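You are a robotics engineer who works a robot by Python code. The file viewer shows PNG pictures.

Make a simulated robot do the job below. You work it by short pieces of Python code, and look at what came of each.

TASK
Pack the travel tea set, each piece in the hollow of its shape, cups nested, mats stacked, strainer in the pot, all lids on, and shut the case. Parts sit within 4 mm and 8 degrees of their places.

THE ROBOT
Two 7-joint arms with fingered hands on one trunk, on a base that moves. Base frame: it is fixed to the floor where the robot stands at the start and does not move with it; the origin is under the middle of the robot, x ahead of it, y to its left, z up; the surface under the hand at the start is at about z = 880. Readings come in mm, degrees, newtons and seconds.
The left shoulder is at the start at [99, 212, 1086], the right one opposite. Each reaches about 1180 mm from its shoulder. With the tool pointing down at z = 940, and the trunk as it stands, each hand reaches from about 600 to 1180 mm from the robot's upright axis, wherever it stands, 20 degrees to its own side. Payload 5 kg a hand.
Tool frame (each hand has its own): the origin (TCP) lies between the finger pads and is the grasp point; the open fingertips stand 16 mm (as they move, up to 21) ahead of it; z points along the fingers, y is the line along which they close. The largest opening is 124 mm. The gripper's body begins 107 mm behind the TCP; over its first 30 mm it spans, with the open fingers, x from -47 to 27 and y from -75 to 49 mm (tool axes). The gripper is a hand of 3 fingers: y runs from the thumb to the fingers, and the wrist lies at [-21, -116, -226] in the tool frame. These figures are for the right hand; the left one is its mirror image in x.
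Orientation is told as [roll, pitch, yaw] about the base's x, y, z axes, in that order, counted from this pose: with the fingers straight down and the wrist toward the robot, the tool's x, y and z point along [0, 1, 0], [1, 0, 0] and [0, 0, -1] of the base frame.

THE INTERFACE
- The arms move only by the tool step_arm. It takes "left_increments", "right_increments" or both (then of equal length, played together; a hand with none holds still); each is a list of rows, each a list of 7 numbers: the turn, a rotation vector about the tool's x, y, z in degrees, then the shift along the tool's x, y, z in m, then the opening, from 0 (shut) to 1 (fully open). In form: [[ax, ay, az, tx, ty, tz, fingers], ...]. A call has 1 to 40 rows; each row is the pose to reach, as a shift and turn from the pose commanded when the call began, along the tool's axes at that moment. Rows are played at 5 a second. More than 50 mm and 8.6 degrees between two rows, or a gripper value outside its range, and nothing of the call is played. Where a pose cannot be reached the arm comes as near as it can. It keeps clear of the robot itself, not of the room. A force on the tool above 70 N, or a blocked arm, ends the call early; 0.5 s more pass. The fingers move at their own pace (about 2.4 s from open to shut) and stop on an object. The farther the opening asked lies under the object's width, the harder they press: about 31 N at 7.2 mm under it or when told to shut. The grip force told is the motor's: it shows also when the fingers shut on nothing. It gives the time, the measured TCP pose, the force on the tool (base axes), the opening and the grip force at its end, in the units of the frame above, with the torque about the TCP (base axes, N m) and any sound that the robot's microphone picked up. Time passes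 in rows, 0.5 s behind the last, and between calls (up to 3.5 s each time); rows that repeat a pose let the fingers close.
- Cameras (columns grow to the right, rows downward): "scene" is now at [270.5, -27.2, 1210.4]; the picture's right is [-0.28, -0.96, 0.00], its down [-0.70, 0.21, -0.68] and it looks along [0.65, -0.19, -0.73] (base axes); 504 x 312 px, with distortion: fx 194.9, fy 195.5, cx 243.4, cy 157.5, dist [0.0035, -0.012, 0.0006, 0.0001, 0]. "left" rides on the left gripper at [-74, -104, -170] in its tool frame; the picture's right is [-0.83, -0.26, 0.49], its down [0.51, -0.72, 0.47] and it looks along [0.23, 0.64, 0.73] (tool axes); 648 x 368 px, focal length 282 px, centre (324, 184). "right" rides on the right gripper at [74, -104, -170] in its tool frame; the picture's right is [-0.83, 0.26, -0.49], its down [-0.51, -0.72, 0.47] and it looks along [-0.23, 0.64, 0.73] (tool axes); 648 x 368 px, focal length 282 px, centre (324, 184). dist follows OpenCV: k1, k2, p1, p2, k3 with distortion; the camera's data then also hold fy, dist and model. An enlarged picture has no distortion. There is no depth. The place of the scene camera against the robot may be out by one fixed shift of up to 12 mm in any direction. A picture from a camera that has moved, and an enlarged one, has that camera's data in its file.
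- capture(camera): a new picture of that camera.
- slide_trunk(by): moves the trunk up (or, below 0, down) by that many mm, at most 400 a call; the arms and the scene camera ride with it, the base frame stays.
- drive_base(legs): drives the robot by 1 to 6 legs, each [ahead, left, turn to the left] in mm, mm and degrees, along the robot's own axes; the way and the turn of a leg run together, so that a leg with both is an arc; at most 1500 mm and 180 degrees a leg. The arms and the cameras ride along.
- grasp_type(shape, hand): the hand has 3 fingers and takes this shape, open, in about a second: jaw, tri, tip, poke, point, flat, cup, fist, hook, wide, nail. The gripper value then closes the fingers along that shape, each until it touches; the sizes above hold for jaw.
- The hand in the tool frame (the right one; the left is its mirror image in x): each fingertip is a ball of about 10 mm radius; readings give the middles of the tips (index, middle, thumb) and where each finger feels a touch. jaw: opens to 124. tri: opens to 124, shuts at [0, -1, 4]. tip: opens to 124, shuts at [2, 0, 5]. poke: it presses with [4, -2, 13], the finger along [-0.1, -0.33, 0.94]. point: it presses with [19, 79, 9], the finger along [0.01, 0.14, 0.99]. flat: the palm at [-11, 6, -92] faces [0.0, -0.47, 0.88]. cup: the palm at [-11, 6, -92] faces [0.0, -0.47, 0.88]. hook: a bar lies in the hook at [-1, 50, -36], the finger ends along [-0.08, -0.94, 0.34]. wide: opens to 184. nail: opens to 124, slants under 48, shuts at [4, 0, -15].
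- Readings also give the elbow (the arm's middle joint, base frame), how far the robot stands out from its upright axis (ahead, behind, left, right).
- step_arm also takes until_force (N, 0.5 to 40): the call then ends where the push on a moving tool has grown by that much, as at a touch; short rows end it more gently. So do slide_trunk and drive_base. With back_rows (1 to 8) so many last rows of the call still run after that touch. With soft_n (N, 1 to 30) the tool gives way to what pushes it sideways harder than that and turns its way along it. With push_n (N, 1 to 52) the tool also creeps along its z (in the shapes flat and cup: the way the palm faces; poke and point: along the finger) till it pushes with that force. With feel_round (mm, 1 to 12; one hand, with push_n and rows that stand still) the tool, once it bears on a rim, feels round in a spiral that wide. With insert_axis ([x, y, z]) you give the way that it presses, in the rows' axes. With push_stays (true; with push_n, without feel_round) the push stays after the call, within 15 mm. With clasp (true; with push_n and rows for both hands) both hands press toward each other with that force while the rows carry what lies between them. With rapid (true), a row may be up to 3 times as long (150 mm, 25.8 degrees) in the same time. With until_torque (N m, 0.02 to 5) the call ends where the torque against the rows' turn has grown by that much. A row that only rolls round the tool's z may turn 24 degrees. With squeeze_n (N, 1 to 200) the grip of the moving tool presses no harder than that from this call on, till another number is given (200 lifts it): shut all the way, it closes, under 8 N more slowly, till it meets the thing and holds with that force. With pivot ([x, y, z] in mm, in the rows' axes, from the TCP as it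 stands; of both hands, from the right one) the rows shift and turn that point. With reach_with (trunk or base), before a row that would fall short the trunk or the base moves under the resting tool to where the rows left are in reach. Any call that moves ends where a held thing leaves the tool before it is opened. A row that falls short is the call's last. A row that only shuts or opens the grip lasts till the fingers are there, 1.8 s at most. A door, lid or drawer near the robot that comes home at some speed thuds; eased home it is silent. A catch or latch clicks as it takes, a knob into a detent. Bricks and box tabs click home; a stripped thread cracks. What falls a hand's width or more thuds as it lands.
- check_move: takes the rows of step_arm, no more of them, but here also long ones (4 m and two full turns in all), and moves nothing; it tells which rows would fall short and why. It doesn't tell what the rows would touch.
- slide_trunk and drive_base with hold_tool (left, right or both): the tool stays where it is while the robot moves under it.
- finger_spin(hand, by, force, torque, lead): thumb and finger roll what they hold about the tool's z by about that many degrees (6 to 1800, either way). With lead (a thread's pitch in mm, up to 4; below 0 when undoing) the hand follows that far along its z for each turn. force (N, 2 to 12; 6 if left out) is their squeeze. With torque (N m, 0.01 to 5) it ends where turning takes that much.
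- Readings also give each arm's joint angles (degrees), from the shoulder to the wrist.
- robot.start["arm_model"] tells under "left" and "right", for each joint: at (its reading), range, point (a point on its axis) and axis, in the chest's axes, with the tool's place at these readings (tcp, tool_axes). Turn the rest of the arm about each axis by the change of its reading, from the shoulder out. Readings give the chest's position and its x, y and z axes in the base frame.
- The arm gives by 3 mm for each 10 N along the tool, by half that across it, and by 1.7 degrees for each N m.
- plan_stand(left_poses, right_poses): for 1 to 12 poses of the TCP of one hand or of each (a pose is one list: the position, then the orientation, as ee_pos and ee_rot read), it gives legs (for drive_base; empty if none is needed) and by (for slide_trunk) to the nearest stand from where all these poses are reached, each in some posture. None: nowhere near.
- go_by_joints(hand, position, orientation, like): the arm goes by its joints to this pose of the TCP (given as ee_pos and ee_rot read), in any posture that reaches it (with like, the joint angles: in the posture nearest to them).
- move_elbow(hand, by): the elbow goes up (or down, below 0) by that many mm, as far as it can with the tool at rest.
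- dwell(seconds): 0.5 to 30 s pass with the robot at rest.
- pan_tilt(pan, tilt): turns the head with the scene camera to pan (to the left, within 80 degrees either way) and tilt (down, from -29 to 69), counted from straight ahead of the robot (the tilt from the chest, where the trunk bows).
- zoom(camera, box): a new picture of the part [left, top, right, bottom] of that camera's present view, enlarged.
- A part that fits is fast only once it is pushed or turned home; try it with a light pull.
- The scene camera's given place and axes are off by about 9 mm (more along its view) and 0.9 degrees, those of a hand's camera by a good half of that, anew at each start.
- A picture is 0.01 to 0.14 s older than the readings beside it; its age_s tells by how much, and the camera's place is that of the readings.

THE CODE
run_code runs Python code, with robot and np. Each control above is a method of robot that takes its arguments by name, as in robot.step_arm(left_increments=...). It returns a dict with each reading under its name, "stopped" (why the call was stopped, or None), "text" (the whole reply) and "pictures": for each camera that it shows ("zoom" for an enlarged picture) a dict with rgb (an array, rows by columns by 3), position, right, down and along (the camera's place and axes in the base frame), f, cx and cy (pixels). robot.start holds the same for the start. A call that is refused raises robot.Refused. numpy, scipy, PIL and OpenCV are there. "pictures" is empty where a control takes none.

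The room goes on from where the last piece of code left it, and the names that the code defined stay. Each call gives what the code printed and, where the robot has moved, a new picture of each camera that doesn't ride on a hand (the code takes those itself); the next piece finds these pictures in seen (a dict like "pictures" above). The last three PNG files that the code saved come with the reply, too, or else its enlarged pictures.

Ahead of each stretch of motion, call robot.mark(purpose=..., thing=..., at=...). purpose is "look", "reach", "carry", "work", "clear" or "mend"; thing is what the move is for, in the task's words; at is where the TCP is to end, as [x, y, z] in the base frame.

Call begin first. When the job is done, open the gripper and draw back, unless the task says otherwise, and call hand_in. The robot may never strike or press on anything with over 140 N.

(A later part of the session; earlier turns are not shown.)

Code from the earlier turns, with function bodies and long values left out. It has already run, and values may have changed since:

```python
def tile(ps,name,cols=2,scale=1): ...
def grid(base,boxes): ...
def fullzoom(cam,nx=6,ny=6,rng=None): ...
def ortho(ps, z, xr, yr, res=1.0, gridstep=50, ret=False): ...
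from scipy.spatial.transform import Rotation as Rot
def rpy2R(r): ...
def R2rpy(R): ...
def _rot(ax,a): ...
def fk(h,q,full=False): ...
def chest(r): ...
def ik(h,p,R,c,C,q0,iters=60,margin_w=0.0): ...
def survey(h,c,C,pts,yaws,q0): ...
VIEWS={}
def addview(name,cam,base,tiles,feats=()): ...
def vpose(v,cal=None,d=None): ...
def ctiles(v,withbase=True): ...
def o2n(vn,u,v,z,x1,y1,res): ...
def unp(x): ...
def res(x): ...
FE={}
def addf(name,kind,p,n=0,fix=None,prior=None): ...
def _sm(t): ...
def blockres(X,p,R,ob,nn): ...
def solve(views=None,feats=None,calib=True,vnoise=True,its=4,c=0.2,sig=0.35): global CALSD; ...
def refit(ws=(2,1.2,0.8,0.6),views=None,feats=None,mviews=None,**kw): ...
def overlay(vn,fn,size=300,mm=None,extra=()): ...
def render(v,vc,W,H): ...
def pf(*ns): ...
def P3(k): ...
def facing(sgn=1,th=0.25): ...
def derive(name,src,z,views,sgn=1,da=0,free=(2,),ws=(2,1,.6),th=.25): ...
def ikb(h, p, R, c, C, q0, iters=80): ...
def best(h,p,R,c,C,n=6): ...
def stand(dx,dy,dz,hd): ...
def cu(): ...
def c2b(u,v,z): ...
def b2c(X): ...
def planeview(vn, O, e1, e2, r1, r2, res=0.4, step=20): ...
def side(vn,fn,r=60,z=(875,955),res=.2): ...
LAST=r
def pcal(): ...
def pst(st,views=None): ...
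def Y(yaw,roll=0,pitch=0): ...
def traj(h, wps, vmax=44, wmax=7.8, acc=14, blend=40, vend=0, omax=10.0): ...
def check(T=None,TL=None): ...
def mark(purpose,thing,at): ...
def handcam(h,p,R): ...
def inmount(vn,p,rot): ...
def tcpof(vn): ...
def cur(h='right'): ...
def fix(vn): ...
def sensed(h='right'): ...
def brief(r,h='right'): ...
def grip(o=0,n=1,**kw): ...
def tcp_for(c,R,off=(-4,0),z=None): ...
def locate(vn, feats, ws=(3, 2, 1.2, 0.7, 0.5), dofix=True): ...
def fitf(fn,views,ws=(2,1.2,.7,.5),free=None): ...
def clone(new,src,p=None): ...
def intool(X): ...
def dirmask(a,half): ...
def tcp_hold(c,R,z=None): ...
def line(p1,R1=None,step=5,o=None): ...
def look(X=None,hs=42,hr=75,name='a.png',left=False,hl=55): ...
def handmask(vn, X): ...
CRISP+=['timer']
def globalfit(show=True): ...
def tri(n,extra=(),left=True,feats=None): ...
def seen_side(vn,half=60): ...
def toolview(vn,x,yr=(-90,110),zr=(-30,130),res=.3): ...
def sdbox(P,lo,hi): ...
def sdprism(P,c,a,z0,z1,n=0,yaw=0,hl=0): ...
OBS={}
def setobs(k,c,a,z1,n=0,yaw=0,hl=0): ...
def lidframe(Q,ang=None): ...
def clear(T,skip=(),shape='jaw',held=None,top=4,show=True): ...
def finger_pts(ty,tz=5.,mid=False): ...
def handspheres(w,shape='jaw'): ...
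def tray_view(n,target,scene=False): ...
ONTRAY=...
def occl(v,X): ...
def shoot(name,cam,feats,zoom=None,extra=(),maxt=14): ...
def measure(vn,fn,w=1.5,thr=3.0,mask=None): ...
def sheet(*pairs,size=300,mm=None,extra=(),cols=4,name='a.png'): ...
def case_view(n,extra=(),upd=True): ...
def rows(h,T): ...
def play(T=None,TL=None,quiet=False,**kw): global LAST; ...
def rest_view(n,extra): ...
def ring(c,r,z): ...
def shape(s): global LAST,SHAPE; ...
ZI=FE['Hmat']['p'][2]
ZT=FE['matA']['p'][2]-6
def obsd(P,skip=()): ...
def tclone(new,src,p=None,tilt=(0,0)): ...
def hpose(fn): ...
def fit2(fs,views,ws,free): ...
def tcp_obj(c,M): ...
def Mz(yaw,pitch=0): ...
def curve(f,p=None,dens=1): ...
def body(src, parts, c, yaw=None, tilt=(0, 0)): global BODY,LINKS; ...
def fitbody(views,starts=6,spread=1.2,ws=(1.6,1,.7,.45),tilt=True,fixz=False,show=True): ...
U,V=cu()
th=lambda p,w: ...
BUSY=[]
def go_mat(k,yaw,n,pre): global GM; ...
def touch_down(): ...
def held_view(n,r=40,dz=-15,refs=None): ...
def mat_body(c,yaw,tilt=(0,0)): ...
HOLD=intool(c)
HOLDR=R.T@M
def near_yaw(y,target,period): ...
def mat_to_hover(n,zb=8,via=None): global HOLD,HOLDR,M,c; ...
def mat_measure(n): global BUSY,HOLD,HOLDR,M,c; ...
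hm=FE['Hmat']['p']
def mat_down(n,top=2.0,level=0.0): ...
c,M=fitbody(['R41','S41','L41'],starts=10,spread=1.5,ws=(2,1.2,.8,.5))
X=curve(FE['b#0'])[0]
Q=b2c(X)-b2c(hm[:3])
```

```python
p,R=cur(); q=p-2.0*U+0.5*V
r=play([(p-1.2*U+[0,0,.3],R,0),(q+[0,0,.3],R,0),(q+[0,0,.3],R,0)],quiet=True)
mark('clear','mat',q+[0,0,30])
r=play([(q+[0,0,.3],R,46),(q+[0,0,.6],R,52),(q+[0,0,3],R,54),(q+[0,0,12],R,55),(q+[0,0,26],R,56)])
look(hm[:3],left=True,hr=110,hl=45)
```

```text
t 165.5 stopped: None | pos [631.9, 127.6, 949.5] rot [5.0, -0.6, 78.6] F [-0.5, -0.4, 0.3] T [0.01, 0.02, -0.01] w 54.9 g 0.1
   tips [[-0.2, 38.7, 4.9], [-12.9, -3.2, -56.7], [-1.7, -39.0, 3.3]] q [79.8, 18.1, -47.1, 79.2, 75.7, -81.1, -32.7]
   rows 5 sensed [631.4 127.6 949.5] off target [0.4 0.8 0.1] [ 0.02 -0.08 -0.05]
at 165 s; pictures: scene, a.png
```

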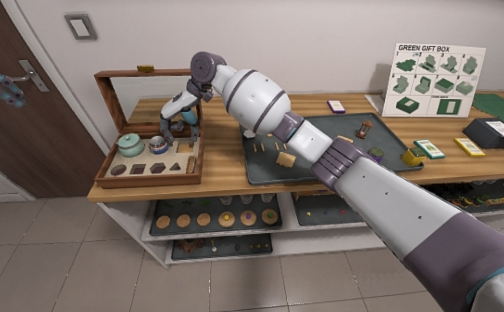

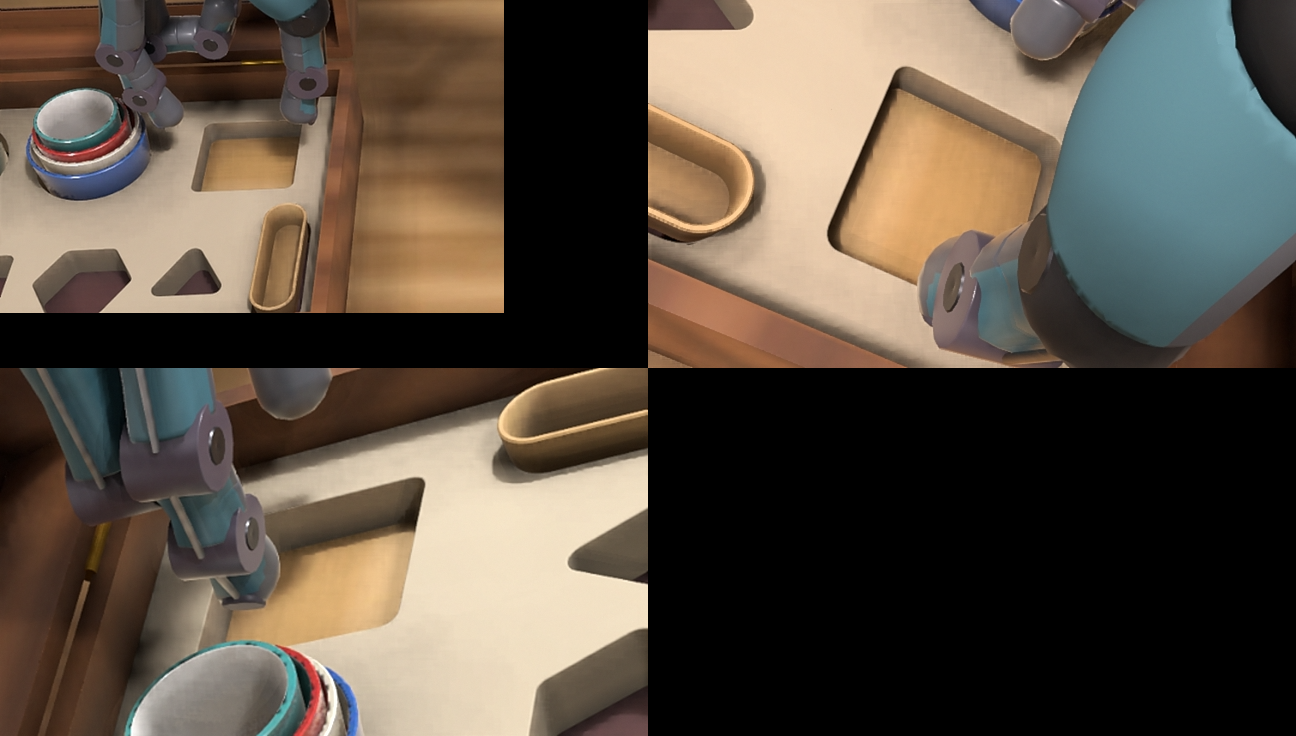

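```python
def go_mat(k,yaw,n,pre):
    global GM
    R=Y(yaw,0,-1.2); g=tcp_for(FE[k]['p'],R,(-3,-.7),z=ZT+17); GM=(g,R)
    T=traj('right',pre+[([g[0],g[1],968],R,66),([g[0],g[1],ZT+32],R,66)],blend=[14]+[45]*(len(pre)-1)+[25]); clear(T[1:],shape='tip'); check(T)
    mark('reach','mat',g); play(T,quiet=True)
    v=shoot('R%d'%n,'right',[f for f in ONTRAY if f in CRISP and np.linalg.norm(FE[f]['p'][:2]-g[:2])<230],zoom=3,maxt=8); locate('R%d'%n,v['feats'])
def pick_mat(k,n):
    global c,M,HOLD,HOLDR
    r=touch_down(); assert r['stopped'] and abs(cur()[0][2]-ZT-16.5)<2.5
    r=grip(0,2,squeeze_n=7,push_n=2.5); assert r['right_gripper_width']>34
    p,R=cur(); mark('carry','mat',[hm[0],hm[1],926]); r=play([(p+[0,0,z],R,0) for z in(2,6,13,20)])
    ONTRAY.remove(k); OBS.pop(k); held_view(n)
    p,R=cur(); mat_body(p+R@[-3,-1.5,13.5],FE[k]['p'][4])
    c,M=fitbody(['R%d'%n,'S%d'%n],starts=8,ws=(2.5,1.5,.8,.5)); HOLD=intool(c); HOLDR=R.T@M; print('hold',HOLD)
    sheet(('R%d'%n,'b#0'),('S%d'%n,'b#0'),size=500,mm=55,extra=['b#1'],cols=2)
p,R=cur()
go_mat('matB',49.8,42,[(p-8*U-6*V+[0,0,24],None,None)])
pick_mat('matB',43)
```

```text
clear: [('tray', (12.3, 12, [-5, -44, 17])), ('matB', (13.8, 12, [5, -44, 17])), ('wallR', (23.9, 0, [-5, -38, 17])), ('lid', (27.7, 0, [-15, -60, -165]))]
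14 rows: every row is in reach
right fingertips at the last pose, as now bent (base frame): [[518.0, -185.0, 914.0], [500.0, -226.0, 975.0], [469.0, -245.0, 913.0]]
R42 [ 0.03 -0.02  0.01 -0.66 -0.79  0.07] matB:43/0.02
fix R42 [ 493.62 -213.53  918.04] [ 0.08 -1.27 49.93] was off by [0.9  0.89 0.47] [0.11 0.02 0.13]
t 170.3 stopped: stopped in row 5 (right hand): the force on the tool changed by as much as was asked; the commanded pose now lies on the row's line, as far along as the tool got | pos [492.9, -215.2, 902.8] rot [0.2, -1.1, 49.9] F [0.5, -0.4, 0.0] T [-0.03, 0.01, -0.02] w 65.7 g 0.1
   tips [[1.2, 41.8, 4.6], [-12.9, -3.2, -56.7], [0.1, -43.9, 4.8]] q [47.2, 58.7, -26.2, 112.8, 74.9, -64.8, -17.5]
    {'stopped in row 5 (right hand)': "the force on the tool changed by as much as was asked; the commanded pose now lies on the row's line, as far along as the tool got"}
   rows 5 sensed [ 492.1 -214.8  902.2] off target [-0.6 -0.4  2.6] [0.08 0.16 0.12]
t 172.4 stopped: None | pos [492.5, -215.0, 905.2] rot [0.0, -1.3, 50.0] F [0.4, 1.0, 3.2] T [-0.07, 0.05, -0.04] w 39.7 g 6.1
   tips [[0.2, 26.4, 5.8], [-13.4, -4.6, -68.5], [0.2, -27.9, 2.6]] q [47.4, 58.7, -26.1, 112.8, 75.0, -64.9, -17.5]
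    {'left_mean force': [-0.03, 0.16, -0.34], 'right_mean force': [0.15, 0.4, 4.86], 'right_touch': [[-3.5, 28.0, 14.0], None, [-0.5, -28.7, 13.7]]}
   rows 2 sensed [ 493.3 -214.8  904.9] off target [1.1 0.  2.7] [-0.03 -0.24 -0.01]
t 173.7 stopped: None | pos [491.2, -213.9, 924.1] rot [0.1, -1.3, 50.0] F [0.3, -0.6, 0.0] T [-0.02, 0.03, -0.01] w 38.6 g 7.2
   tips [[0.2, 26.4, 5.8], [-12.5, -1.8, -69.9], [0.2, -28.8, 2.9]] q [48.5, 59.3, -25.6, 113.7, 75.9, -66.3, -16.5]
    {'right_touch': [[-7.1, 27.1, 13.6], None, [-7.1, -30.7, 14.4]]}
   rows 4 sensed [ 491.4 -214.5  924.3] off target [-1.8  0.3 -0.6] [0.09 0.09 0.04]
S43 [-0.   -0.    0.02 -0.01 -0.12  0.07] matD:68/0.04 hexlid:78/0.05 sqlid:29/0.79 rlid:72/0.04
  score 88 [ 493.18 -217.37  909.56   29.    -39.73    5.21   -0.88   -2.88]
  score 88 [ 493.17 -217.38  909.56   29.    -39.72    5.21   -0.88   -2.89]
  score 88 [ 493.23 -217.34  909.53   29.    -39.71    5.21   -0.88   -2.88]
    {'R43#0': (33, 0.05), 'R43#1': (8, 0.03), 'S43#0': (50, 0.09), 'S43#1': (19, 0.04)}
hold [-1.56888102 -2.3698385  15.28657188]
at 174 s; pictures: scene, a.png
```

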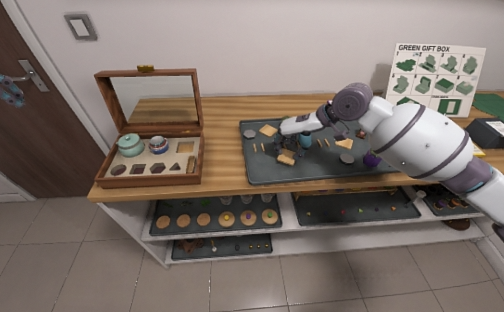

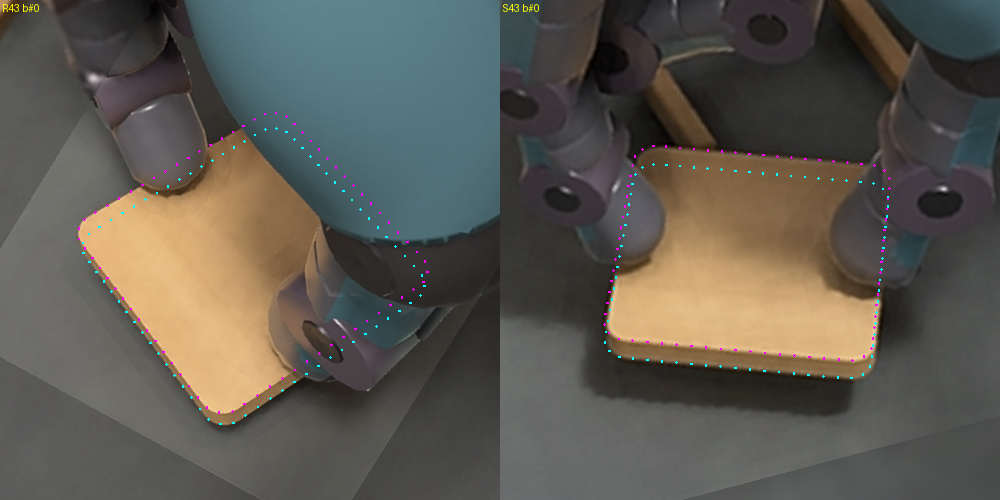

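```python
mat_to_hover(44,zb=6)
```

```text
clear: [('insert', (8.3, 12, [-5, -30, 17])), ('cups2', (8.5, 12, [2, 42, -7])), ('cups', (9.0, 12, [2, 42, -7])), ('cups3', (10.3, 12, [2, 42, -7]))]
15 rows: every row is in reach
right fingertips at the last pose, as now bent (base frame): [[634.0, 154.0, 927.0], [646.0, 122.0, 1003.0], [624.0, 99.0, 929.0]]
t 177.2 stopped: None | pos [630.4, 127.2, 931.3] rot [3.0, 0.1, 78.5] F [1.3, -0.2, -0.5] T [-0.01, 0.0, -0.02] w 38.6 g 7.0
   tips [[0.2, 26.4, 5.8], [-12.5, -1.8, -69.9], [0.2, -28.8, 2.9]] q [78.0, 17.8, -46.6, 80.4, 72.6, -80.3, -33.5]
    {'right_touch': [[-6.3, 27.4, 13.5], None, [-8.0, -30.6, 13.5]]}
   rows 15 sensed [630.4 126.9 931.8] off target [-0.4 -0.9 -2.8] [-0.01  0.26 -0.11]
S44 [ 0.01 -0.01 -0.02  0.25  0.12 -0.24] Hround:72/0.05 Hsq:72/0.04 Hhex:78/0.03 Htri:69/0.02
L44 [ 0.01 -0.01  0.01  0.   -0.09  0.09] Hround:59/0.03 Hsq:72/0.03 Hhex:78/0.02 Htri:69/0.02
R44 [-0.07 -0.    0.   -0.02 -0.46  1.33] Hround:72/0.05 Hsq:72/0.03 Hhex:78/0.03 Htri:69/0.02
fix R44 [630.65 127.73 931.27] [ 2.98 -0.07 78.65] was off by [-0.07 -0.07 -3.41] [ 0.01  0.24 -0.08]
  score 92 [632.07 125.4  915.54  29.   -11.14   5.21  -0.55  -0.58]
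  score 88 [632.02 125.18 915.38  29.   -11.35   5.21  -0.79  -0.18]
  score 69 [631.78 124.26 915.11  29.   -11.97   5.21  -0.59  -0.64]
    {'R44#0': (35, 0.06), 'S44#0': (48, 0.42), 'S44#1': (19, 0.04), 'L44#0': (42, 0.11), 'L44#1': (14, 0.41)}
hold [-2.66 -2.03 15.61] offset u,v,z [0.95 0.24 8.21]
at 177 s; pictures: scene, a.png
```

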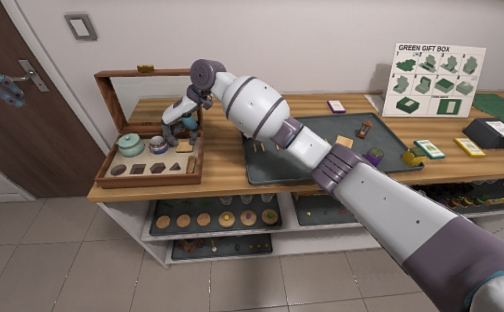

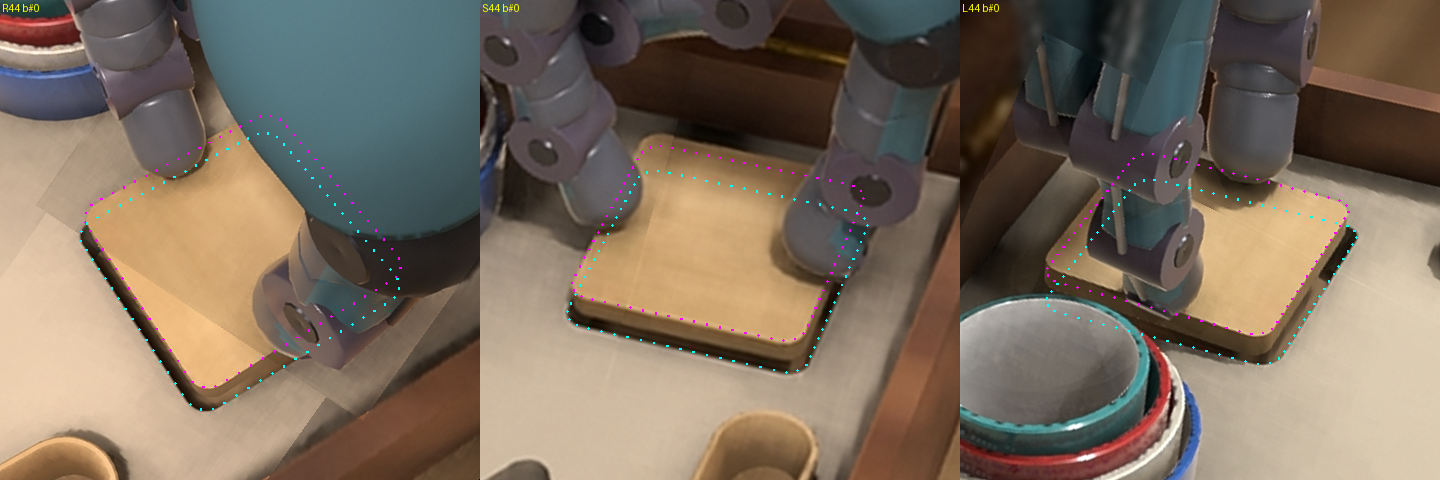

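```python
def bodyscore(views):
    sc=0
    for vn in views:
        for k in BODY:
            measure(vn,k,.45)
            if k in VIEWS[vn]['obs']:
                idx,ob,nn=VIEWS[vn]['obs'][k]; r=blockres(curve(FE[k])[0][idx],*vpose(VIEWS[vn]),ob,nn); sc+=np.exp(-(r/.2)**2/2).sum()
    return sc
def mat_fit(n,cams='RSL',tilts=(0,3,6,10,-3)):
    global c,M,HOLD,HOLDR
    p,R=cur(); views=[x+str(n) for x in cams]; out=[]
    for a in tilts:
        D=Rot.from_rotvec([0,-a,0],degrees=True).as_matrix(); piv=np.array([-7,0,14.]); c0=p+R@(piv+D@(HOLD-piv)); M0=R@D@HOLDR
        yaw=np.degrees(np.arctan2(M0[1,0],M0[0,0])); mat_body(c0,yaw,Rot.from_matrix(M0@Mz(yaw).T).as_rotvec(degrees=True)[:2])
        fitbody(views,starts=2,ws=(2,1.2,.8,.5),show=False); out.append((bodyscore(views),FE['b#0']['p'].copy()))
    out.sort(key=lambda a:-a[0]); print([(round(s),q[[0,1,2,4,6,7]].round(1).tolist()) for s,q in out[:3]])
    q=out[0][1]; mat_body(q[:3],q[4],q[6:]); c,M=hpose('b#0'); HOLD=intool(c); HOLDR=R.T@M
    Q=b2c(curve(FE['b#1'])[0])-b2c(hm[:3]); print('hold',HOLD.round(2),'offset u,v,z',(b2c(c)-b2c(hm[:3])).round(2),'underside: back',Q[Q[:,0].argmax()].round(1),'front',Q[Q[:,0].argmin()].round(1),'left',Q[:,1].max().round(1),'right',Q[:,1].min().round(1))
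def mat_measure(n):
    global BUSY
    BUSY=['Hmat']; case_view(n,extra=ring(hm,42,ZI)+ring(hm,42,ZI+14)); mat_fit(n)
    sheet(*[(x+str(n),'b#0') for x in 'RSL'],size=480,mm=52,extra=['Hmat'],cols=3)
mat_fit(44); sheet(*[(x+'44','b#0') for x in 'RSL'],size=480,mm=52,extra=['Hmat'],cols=3)
```

```text
[(142, [632.2, 125.4, 917.1, -11.2, -1.4, -5.0]), (142, [632.2, 125.4, 917.1, -11.2, -1.4, -5.0]), (142, [632.2, 125.4, 917.1, -11.2, -1.4, -5.0])]
hold [-2.75 -2.01 14.07] offset u,v,z [1.12 0.26 9.74] underside: back [30.6 22.3  6.2] front [-27.3 -21.9   1.3] left 29.3 right -28.9
at 177 s; pictures: a.png
```

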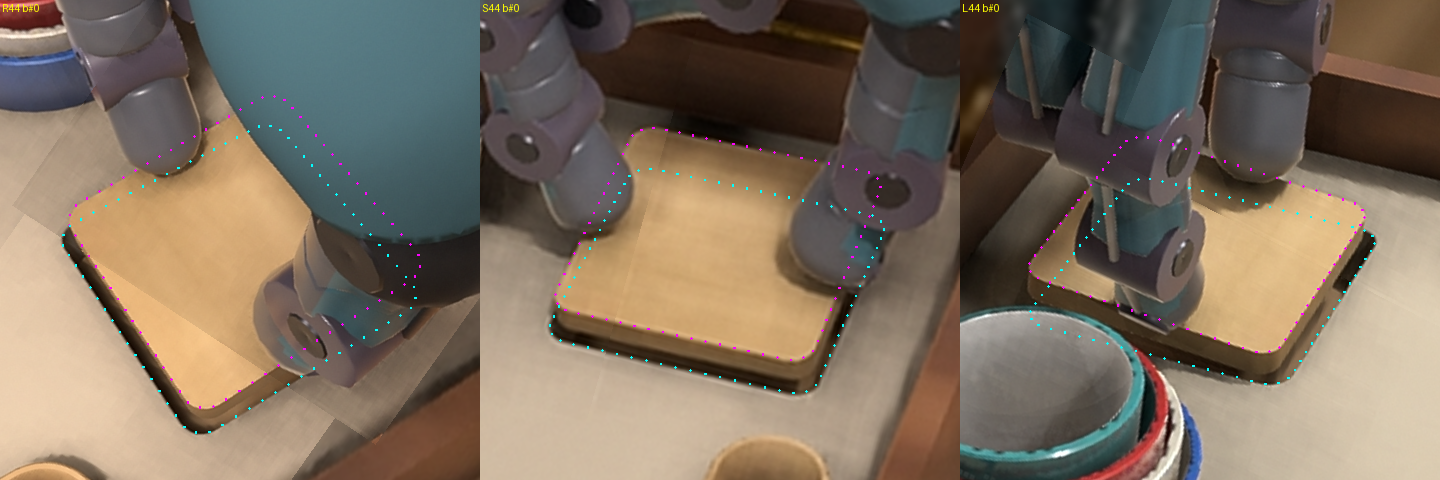

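```python
def mat_down(n,top=1.5,bias=-.3):
    p,R=cur(); yaw=np.degrees(np.arctan2(M[1,0],M[0,0])); ym=near_yaw(FE['Hmat']['p'][4],yaw,90); t=Rot.from_matrix(M@Mz(yaw).T).as_rotvec()
    M1=Rot.from_rotvec(t).as_matrix()@Mz(ym); under=M1@[0,0,-6.]; cc=np.array([hm[0]-under[0],hm[1]-under[1],ZI+top])+bias*U; tgt,R1=tcp_obj(cc,M1)
    T=line(tgt,R1,step=2.5); T=[(np.r_[tgt[:2],p[2]-.5],R1,0)]+[(np.r_[tgt[:2],q[2]],R1,0) for q,_,_ in T]
    r=play(T,until_force=1.5); mat_measure(n); return r
r=mat_down(45)
```

```text
t 178.5 stopped: None | pos [627.9, 127.6, 924.4] rot [2.9, 0.1, 78.7] F [-0.3, 0.2, -1.1] T [0.03, 0.02, -0.03] w 38.6 g 7.1
   tips [[0.2, 26.4, 5.8], [-12.5, -1.8, -69.9], [0.2, -28.8, 2.9]] q [77.4, 17.9, -46.7, 80.5, 72.3, -79.9, -33.6]
    {'right_touch': [[-6.5, 27.7, 14.4], None, [-8.0, -31.1, 14.5]]}
   rows 5 sensed [628.4 127.5 924.7] off target [-0.2 -0.3  1.7] [-0.18 -0.09 -0.29]
S45 [ 0.01 -0.   -0.01 -0.14  0.09  0.22] Hround:72/0.04 Hsq:72/0.04 Hhex:78/0.03 Htri:69/0.04
L45 [ 0.01 -0.01  0.    0.02 -0.02  0.05] Hround:59/0.03 Hsq:72/0.02 Hhex:78/0.02 Htri:69/0.02
R45 [ 0.04  0.   -0.   -0.29  0.28 -0.07] Hround:72/0.07 Hsq:72/0.04 Hhex:78/0.02 Htri:69/0.05
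fix R45 [628.53 127.36 924.69] [ 2.85  0.08 78.66] was off by [-0.15 -0.54  1.67] [-0.15 -0.11 -0.29]
[(89, [629.9, 125.5, 909.5, -11.3, -1.8, -4.9]), (88, [629.9, 125.5, 909.5, -11.3, -1.8, -4.9]), (86, [630.4, 125.4, 909.5, -11.2, -1.3, -3.9])]
hold [-2.43 -1.52 15.09] offset u,v,z [-1.23 -0.06  2.17] underside: back [28.3 21.9 -1.5] front [-29.7 -22.2  -6.1] left 29.0 right -29.2
at 179 s; pictures: scene, a.png
```

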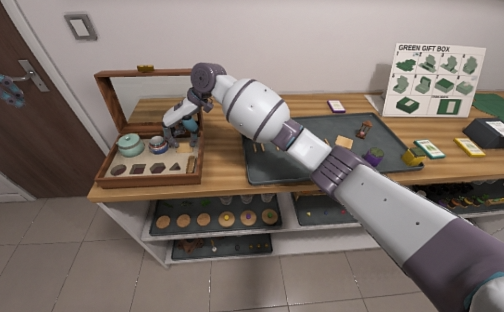

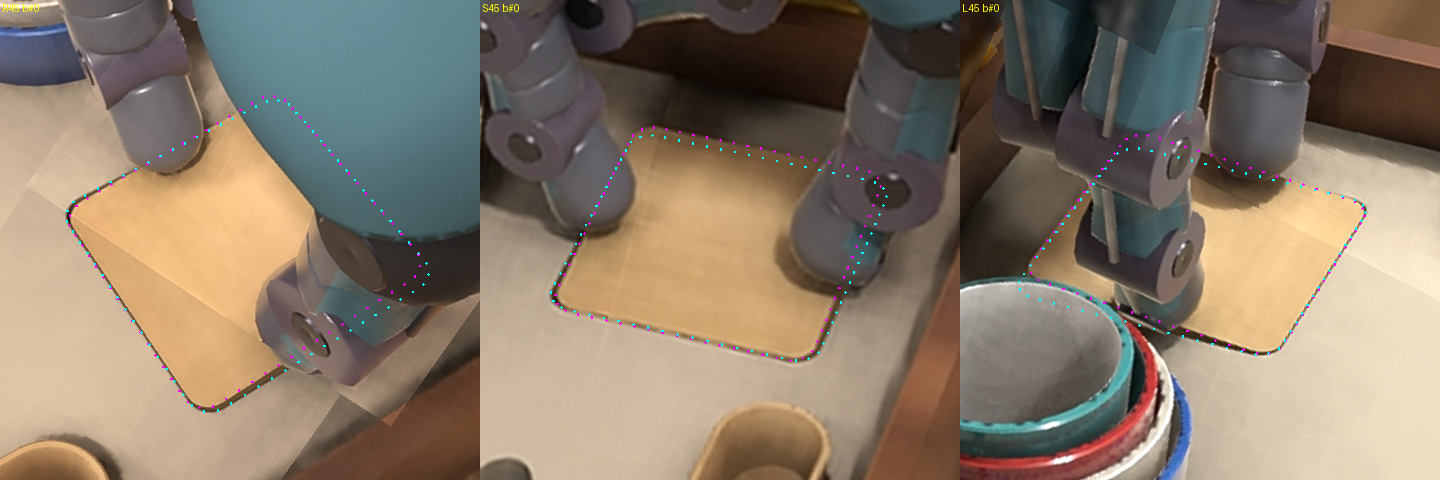

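```python
def mat_release(n,k):
    p,R=cur(); mark('clear','mat',p+[0,0,26])
    r=play([(p,R,46),(p+[0,0,.4],R,52),(p+[0,0,3],R,54),(p+[0,0,12],R,55),(p+[0,0,26],R,56)],quiet=True)
    case_view(n,extra=ring(hm,42,ZI)+ring(hm,42,ZI-10))
    body('matA',[(29,0,facing(-1,.3) if k<4 else None)],[hm[0],hm[1],ZI-19.3+6*k],79)
    cc,MM=fitbody([x+str(n) for x in 'RSL'],starts=4,spread=.6,ws=(1.2,.8,.5)); print('offset u,v,z',(b2c(cc)-b2c(hm[:3])).round(2),'expected z',-19.3+6*k)
    sheet(*[(x+str(n),'b#0') for x in 'RSL'],size=440,mm=52,cols=3)
mat_release(46,2)
```

```text
S46 [ 0.01 -0.01 -0.01  0.33  0.12 -0.35] Hround:72/0.05 Hsq:72/0.04 Hhex:78/0.03 Htri:69/0.03
L46 [ 0.01 -0.01  0.01  0.03 -0.02  0.02] Hround:59/0.03 Hsq:72/0.02 Hhex:78/0.02 Htri:69/0.02
R46 [ 0.04  0.02  0.01 -0.19  0.57 -1.3 ] Hround:72/0.06 Hsq:72/0.04 Hhex:78/0.03 Htri:69/0.04
fix R46 [627.41 126.93 949.88] [ 2.98  0.01 78.63] was off by [-1.12 -0.43 -0.82] [ 0.09  0.12 -0.03]
  score 72 [631.67 124.93 899.49  29.    79.24   5.21   0.07   0.31]
  score 72 [631.66 124.92 899.5   29.    79.24   5.21   0.09   0.31]
  score 72 [631.66 124.92 899.5   29.    79.25   5.21   0.1    0.31]
    {'R46#0': (24, 0.03), 'S46#0': (32, 0.06), 'L46#0': (22, 0.06)}
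offset u,v,z [ 0.65 -0.3  -7.84] expected z -7.300000000000001
at 181 s; pictures: scene, a.png
```

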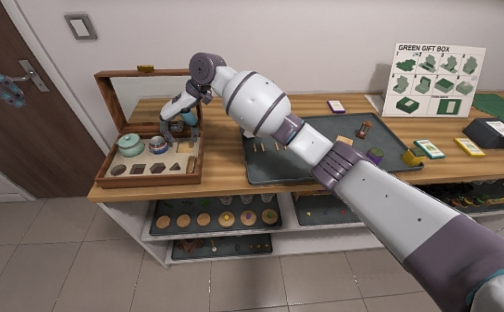

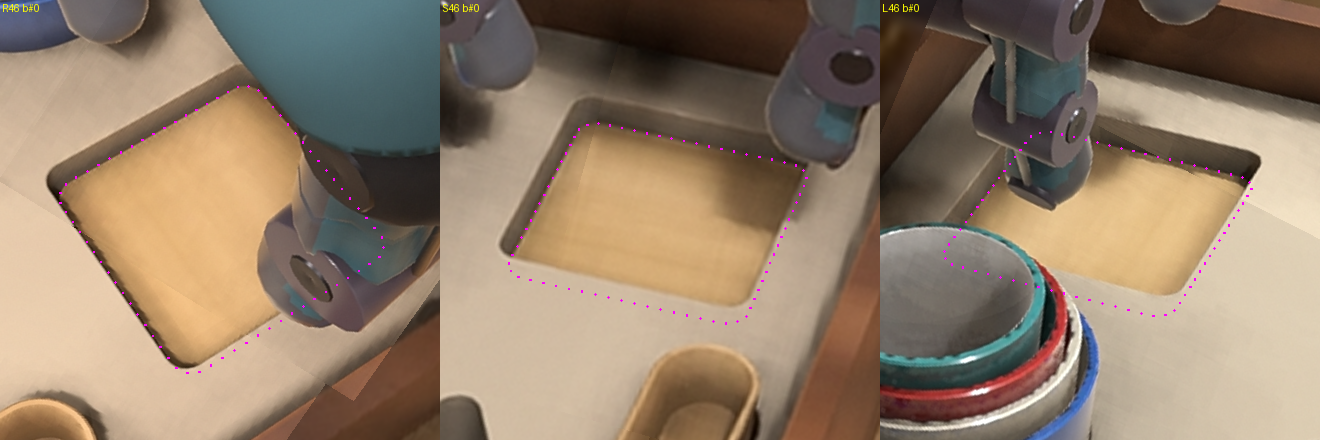

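```python
def go_mat(k,yaw,n,pre):
    global GM
    R=Y(yaw,0,-1.2); g=tcp_for(FE[k]['p'],R,(-4.5,-.7),z=ZT+17); GM=(g,R)
    T=traj('right',pre+[([g[0],g[1],972],R,66),([g[0],g[1],ZT+32],R,66)],blend=[14]+[45]*(len(pre)-1)+[25]); o=clear(T[1:],shape='tip'); check(T); assert o[0][1][0]>5
    mark('reach','mat',g); play(T,quiet=True)
    v=shoot('R%d'%n,'right',[f for f in ONTRAY if f in CRISP and np.linalg.norm(FE[f]['p'][:2]-g[:2])<230],zoom=3,maxt=8); locate('R%d'%n,v['feats'])
def pick_mat(k,n):
    global c,M,HOLD,HOLDR
    r=touch_down(); assert r['stopped'] and abs(cur()[0][2]-ZT-16.5)<2.5
    r=grip(0,2,squeeze_n=7,push_n=2.5); assert r['right_gripper_width']>34
    p,R=cur(); mark('carry','mat',[hm[0],hm[1],926]); r=play([(p+[0,0,z],R,0) for z in(2,6,13,20)])
    ONTRAY.remove(k); OBS.pop(k); held_view(n)
    p,R=cur(); HOLD=np.array([-4.5,-2,14.]); HOLDR=R.T@Mz(FE[k]['p'][4]); mat_fit(n,'RS')
    sheet(('R%d'%n,'b#0'),('S%d'%n,'b#0'),size=500,mm=55,extra=['b#1'],cols=2)
p,R=cur()
go_mat('matD',35.4,47,[(p-8*U-6*V+[0,0,24],None,None),([625,-20,978],Y(60),None)])
pick_mat('matD',48)
```

```text
clear: [('tray', (12.3, 11, [-5, -44, 17])), ('matD', (13.8, 11, [5, -44, 17])), ('sqlid', (24.6, 11, [-2, -43, 4])), ('gtin', (25.3, 10, [-3, -54, -17]))]
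13 rows: every row is in reach
right fingertips at the last pose, as now bent (base frame): [[693.0, -184.0, 914.0], [665.0, -220.0, 975.0], [633.0, -229.0, 913.0]]
R47 [ 0.01 -0.02  0.02 -0.27 -0.56  0.12] matD:42/0.03 hexlid:78/0.04 sqlid:21/0.03
fix R47 [ 661.9  -207.63  917.76] [-0.07 -1.52 35.57] was off by [ 0.24 -1.25  0.19] [ 0.13 -0.3   0.17]
t 185.6 stopped: stopped in row 5 (right hand): the force on the tool changed by as much as was asked; the commanded pose now lies on the row's line, as far along as the tool got | pos [662.2, -205.8, 902.3] rot [0.0, -0.7, 35.6] F [-0.6, -0.4, -0.1] T [-0.03, 0.02, 0.02] w 65.3 g 0.1
   tips [[0.1, 42.5, 4.6], [-13.3, -5.4, -56.9], [0.2, -44.4, 3.8]] q [64.6, 43.3, -33.5, 90.7, 62.2, -68.5, -10.6]
    {'right_touch': [None, None, [5.0, -49.5, 16.6]], 'stopped in row 5 (right hand)': "the force on the tool changed by as much as was asked; the commanded pose now lies on the row's line, as far along as the tool got"}
   rows 5 sensed [ 662.7 -205.6  902.7] off target [1.1 0.8 3.1] [-0.31  0.4   0.2 ]
t 187.5 stopped: None | pos [662.1, -205.1, 904.3] rot [-0.1, -0.9, 35.6] F [1.3, 0.1, 6.5] T [-0.1, 0.08, -0.02] w 39.1 g 7.1
   tips [[1.0, 26.2, 4.7], [-11.7, -5.3, -67.3], [0.5, -29.0, 3.0]] q [64.6, 43.3, -33.4, 90.8, 62.2, -68.5, -10.6]
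    {'left_mean force': [0.05, 0.27, 0.17], 'right_mean force': [-0.02, -0.71, 5.05], 'right_touch': [[-3.4, 27.1, 14.3], None, [-1.0, -30.0, 12.8]]}
   rows 2 sensed [ 662.1 -204.7  904.3] off target [-0.6  0.9  1.6] [-0.01 -0.2  -0.04]
t 188.7 stopped: None | pos [662.5, -204.4, 922.8] rot [-0.1, -0.8, 35.6] F [-0.1, -0.1, 0.6] T [0.0, 0.0, -0.02] w 36.5 g 7.4
   tips [[2.3, 24.4, 4.3], [-12.4, -2.8, -71.0], [-0.3, -29.8, 2.9]] q [65.6, 43.5, -33.1, 91.6, 62.5, -70.0, -9.9]
    {'right_touch': [[-6.1, 26.5, 14.9], None, [-6.8, -32.0, 15.1]]}
   rows 4 sensed [ 663.2 -204.4  921.7] off target [ 1.   0.3 -2.7] [0.04 0.02 0.01]
R48 [-0.   -0.03  0.   -0.68  0.14 -0.56] hexlid:78/0.02
fix R48 [ 662.53 -204.16  921.  ] [-0.08 -0.87 35.57] was off by [ 0.38  0.51 -3.33] [0.07 0.03 0.  ]
S48 [ 0.    0.   -0.    0.01 -0.17 -0.22] hexlid:78/0.05 sqlid:72/0.09
[(97, [662.6, -210.1, 908.3, 36.3, -3.9, -3.2]), (97, [662.6, -210.1, 908.3, 36.3, -3.9, -3.2]), (97, [662.6, -210.1, 908.3, 36.3, -3.9, -3.2])]
hold [-4.88 -3.61 12.7 ] offset u,v,z [  94.95 -323.29    0.93] underside: back [ 134.1 -322.    -2.5] front [  56.6 -325.2   -7.6] left -284.9 right -362.4
at 189 s; pictures: scene, a.png
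```

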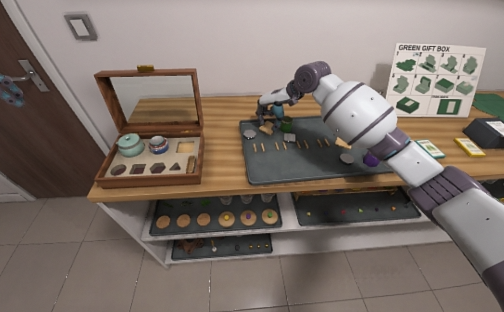

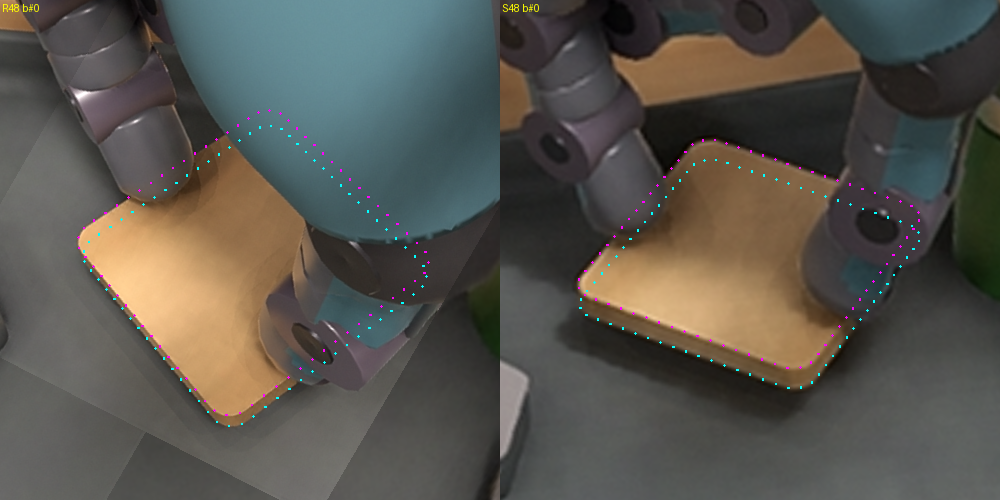

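```python
p,R=cur()
mat_to_hover(49,zb=8,via=[([p[0]-10,p[1]+14,965],None,None),([620,0,972],Y(62,3),None)])
```

```text
clear: [('insert', (7.7, 12, [-5, -30, 17])), ('cups2', (7.7, 12, [2, 42, -7])), ('cups', (8.4, 12, [2, 42, -7])), ('cups3', (9.4, 12, [2, 42, -7]))]
15 rows: every row is in reach
right fingertips at the last pose, as now bent (base frame): [[631.0, 154.0, 930.0], [645.0, 122.0, 1005.0], [622.0, 99.0, 932.0]]
t 192.0 stopped: None | pos [626.6, 129.7, 935.7] rot [5.0, -0.3, 78.2] F [0.2, 0.9, -0.2] T [-0.01, 0.02, -0.01] w 36.5 g 6.8
   tips [[2.3, 24.4, 4.3], [-12.4, -2.8, -71.0], [-0.3, -29.8, 2.9]] q [78.0, 17.7, -46.3, 79.8, 73.9, -80.9, -32.5]
    {'right_touch': [[-6.3, 26.1, 14.9], None, [-7.3, -31.0, 14.6]]}
   rows 15 sensed [626.6 129.4 935.1] off target [-1.5 -0.1  0.7] [-0.16  0.15 -0.22]
S49 [ 0.01 -0.01 -0.02  0.23  0.12 -0.22] Hround:72/0.05 Hsq:72/0.04 Hhex:78/0.04 Htri:69/0.03
L49 [ 0.   -0.01  0.01  0.03 -0.01  0.08] Hround:60/0.03 Hsq:72/0.03 Hhex:78/0.02 Htri:69/0.02
R49 [ 0.02  0.01 -0.03  0.12  0.48  0.07] Hround:72/0.08 Hsq:72/0.04 Hhex:78/0.02 Htri:69/0.04
fix R49 [626.9  128.94 934.59] [ 5.01 -0.4  78.15] was off by [-1.19 -0.57  0.15] [-0.12  0.13 -0.23]
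[(139, [630.1, 125.3, 920.2, 79.0, 0.1, -0.7]), (139, [630.1, 125.3, 920.2, 79.0, 0.1, -0.7]), (139, [630.1, 125.3, 920.2, 79.0, 0.1, -0.7])]
hold [-5.17 -3.04 13.96] offset u,v,z [-0.91 -0.26 12.87] underside: back [28.2 22.   7.3] front [-29.9 -22.4   6.5] left 28.8 right -29.2
at 192 s; pictures: scene, a.png
```

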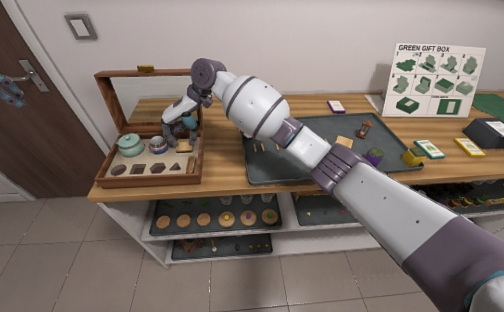

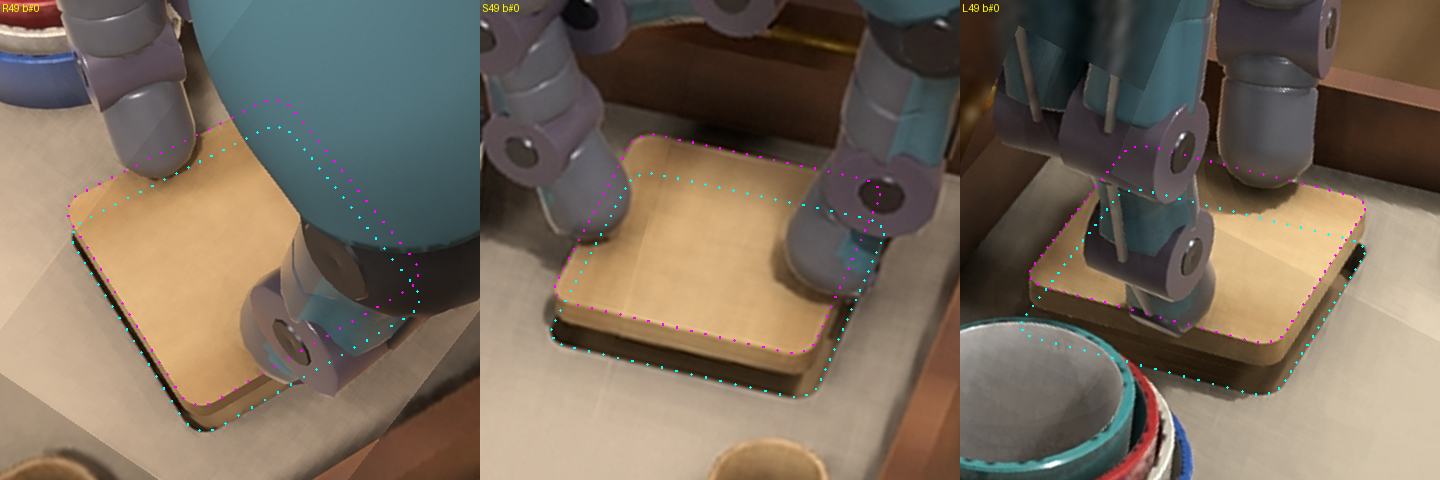

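```python
r=mat_down(50,top=1.5,bias=-.5)
```

```text
t 194.4 stopped: stopped in row 6 (right hand): the force on the tool changed by as much as was asked; the commanded pose now lies on the row's line, as far along as the tool got | pos [629.2, 129.4, 923.8] rot [5.0, -0.6, 78.6] F [-0.2, -1.0, -0.4] T [0.04, -0.01, -0.02] w 36.3 g 7.1
   tips [[2.3, 24.4, 4.3], [-12.4, -2.8, -71.0], [-0.3, -29.8, 2.9]] q [77.6, 17.4, -46.4, 78.8, 73.9, -80.4, -33.9]
    {'right_touch': [[-5.2, 26.0, 15.2], None, [-6.8, -31.5, 14.2]], 'stopped in row 6 (right hand)': "the force on the tool changed by as much as was asked; the commanded pose now lies on the row's line, as far along as the tool got"}
   rows 6 sensed [628.8 128.7 923.9] off target [ 1.6 -0.4  0.7] [ 0.1  -0.03  0.3 ]
S50 [ 0.01 -0.   -0.02  0.27  0.11 -0.25] Hround:72/0.05 Hsq:72/0.04 Hhex:78/0.03 Htri:69/0.03
L50 [ 0.01 -0.01  0.    0.03 -0.03  0.05] Hround:59/0.03 Hsq:72/0.02 Hhex:78/0.03 Htri:69/0.02
R50 [ 0.01  0.02 -0.01  0.25 -0.49  0.75] Hround:72/0.06 Hsq:72/0.03 Hhex:78/0.02 Htri:69/0.03
fix R50 [628.98 129.16 923.79] [ 5.   -0.47 78.61] was off by [ 0.15  0.51 -0.1 ] [-0.04 -0.    0.  ]
[(112, [632.1, 125.4, 909.3, 79.2, 0.2, -0.6]), (112, [632.1, 125.4, 909.3, 79.2, 0.2, -0.6]), (112, [632.1, 125.4, 909.3, 79.2, 0.2, -0.5])]
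hold [-5.04 -3.2  14.03] offset u,v,z [0.98 0.25 2.01] underside: back [ 30.1 -21.8  -3.8] front [-28.   22.4  -4.1] left 29.3 right -28.8
at 194 s; pictures: scene, a.png
```

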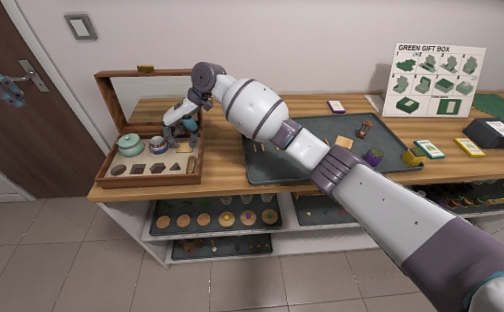

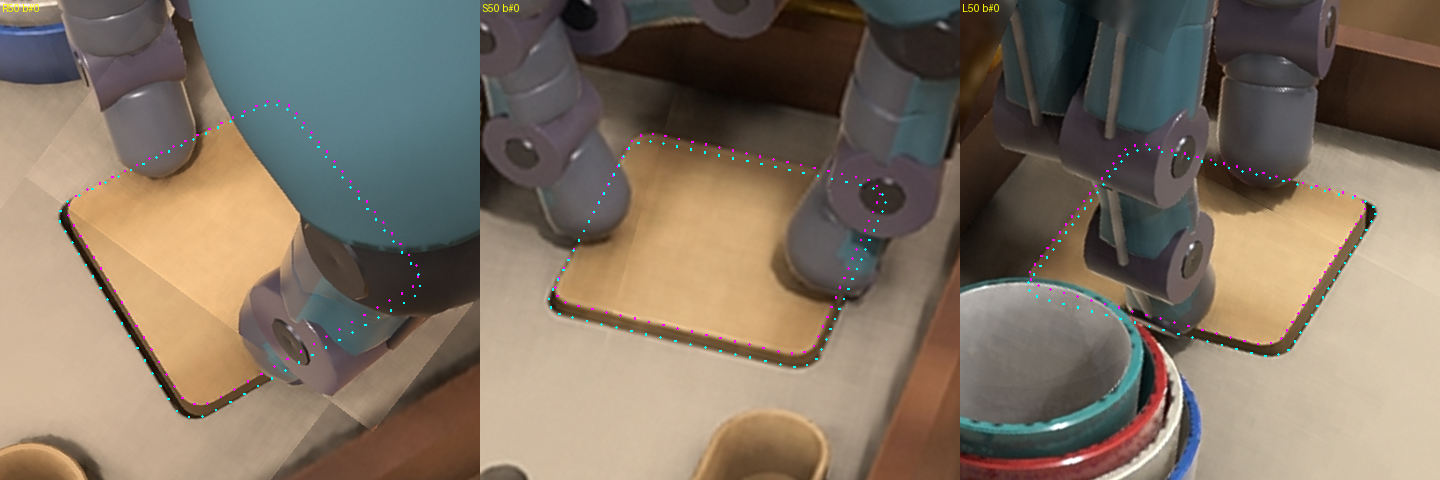

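```python
import inspect
print(cur('right'))
```

```text
(array([628.97845081, 129.16426535, 923.78794327]), array([[-0.97672283,  0.1974757 , -0.08376077],
       [ 0.19603815,  0.98027407,  0.02513549],
       [ 0.08707216,  0.0081301 , -0.99616883]]))
at 194 s; pictures: none, as the robot has not moved
```

```python
mat_release(51,3)
print(LAST['text'][-300:])
```

```text
S51 [ 0.01 -0.01 -0.01  0.25  0.12 -0.26] Hround:72/0.05 Hsq:72/0.04 Hhex:78/0.03 Htri:69/0.03
L51 [ 0.01 -0.01  0.01 -0.02 -0.06  0.03] Hround:59/0.03 Hsq:72/0.03 Hhex:78/0.03 Htri:69/0.02
R51 [-0.02  0.02  0.   -0.07  0.64 -0.04] Hround:72/0.07 Hsq:72/0.03 Hhex:78/0.03 Htri:69/0.03
fix R51 [628.25 128.16 950.37] [ 4.97 -0.46 78.63] was off by [-0.73 -1.    0.58] [-0.01 -0.02  0.02]
  score 65 [632.   125.64 905.59  29.    78.79   5.21   0.22   0.2 ]
  score 65 [632.01 125.65 905.58  29.    78.79   5.21   0.21   0.2 ]
  score 65 [632.   125.64 905.59  29.    78.79   5.21   0.22   0.2 ]
    {'R51#0': (18, 0.03), 'S51#0': (31, 0.05), 'L51#0': (21, 0.05)}
offset u,v,z [ 0.85  0.47 -1.75] expected z -1.3000000000000007
 of: [200.0, -130.0]
trunk travel left (down, up): [-471.0, 92.0]
robot x, y, heading: [-148.7, 76.8, 0.2]
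stands out: [854.0, 260.0, 722.0, 427.0]
chest position: [-105.2, 74.9, 1288.8]
chest axes: [[0.9178, 0.0022, -0.397], [-0.0024, 1.0, 0.0], [0.397, 0.001, 0.9178]]
head pan, tilt: [-14.9, 47.1]
at 197 s; pictures: scene, a.png
```

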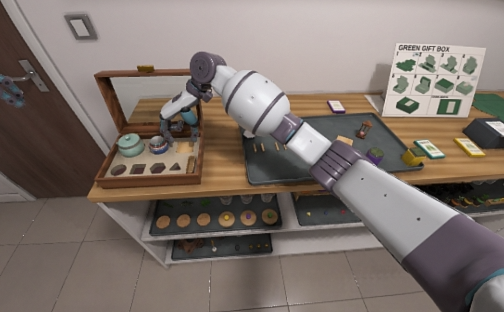

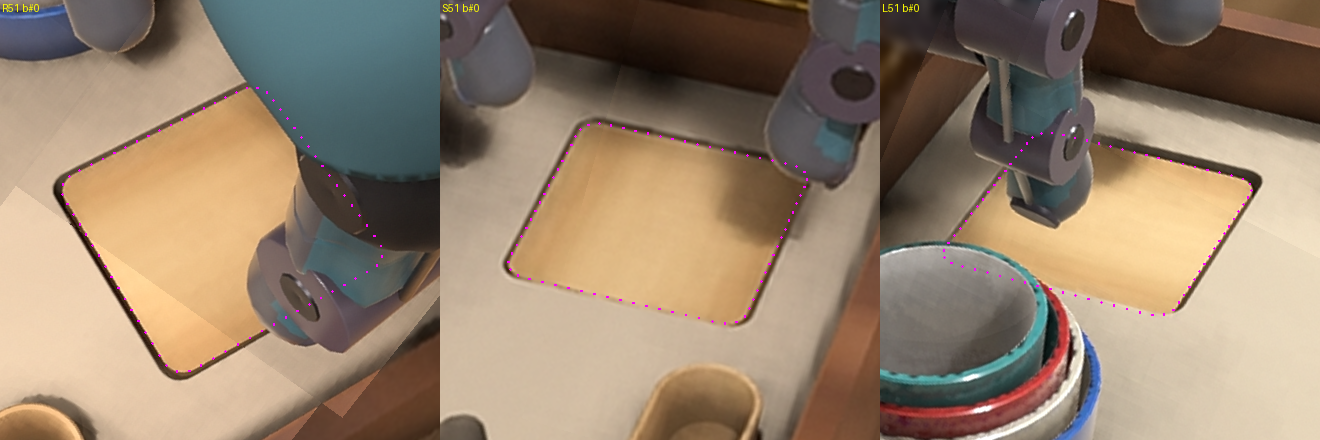

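```python
p,R=cur(); go_mat('matC',45.6,52,[(p-8*U-6*V+[0,0,24],None,None),([575,-100,990],Y(66,0,-1.2),62)])
g,R=GM; print(g,cur()[0])
sheet(('R52','matC'),size=500,mm=70,cols=1)
```

```text
clear: [('tray', (12.3, 17, [-5, -44, 17])), ('matC', (13.9, 17, [5, -44, 17])), ('wallR', (26.0, 0, [-5, -38, 17])), ('lid', (30.6, 0, [-15, -60, -165]))]
19 rows: every row is in reach
right fingertips at the last pose, as now bent (base frame): [[546.0, -445.0, 912.0], [525.0, -483.0, 973.0], [493.0, -499.0, 913.0]]
R52 [ 0.01  0.02 -0.01  0.44  0.29 -0.33] matC:41/0.02 sqlid:72/0.04 rlid:72/0.06 timer:31/0.13
fix R52 [ 520.83 -471.04  916.48] [-0.05 -1.47 45.72] was off by [ 0.4   0.96 -1.09] [ 0.16 -0.22  0.12]
[ 520.42791922 -472.00062195  902.57014412] [ 520.82735516 -471.03973925  916.48101456]
at 201 s; pictures: scene, a.png
```

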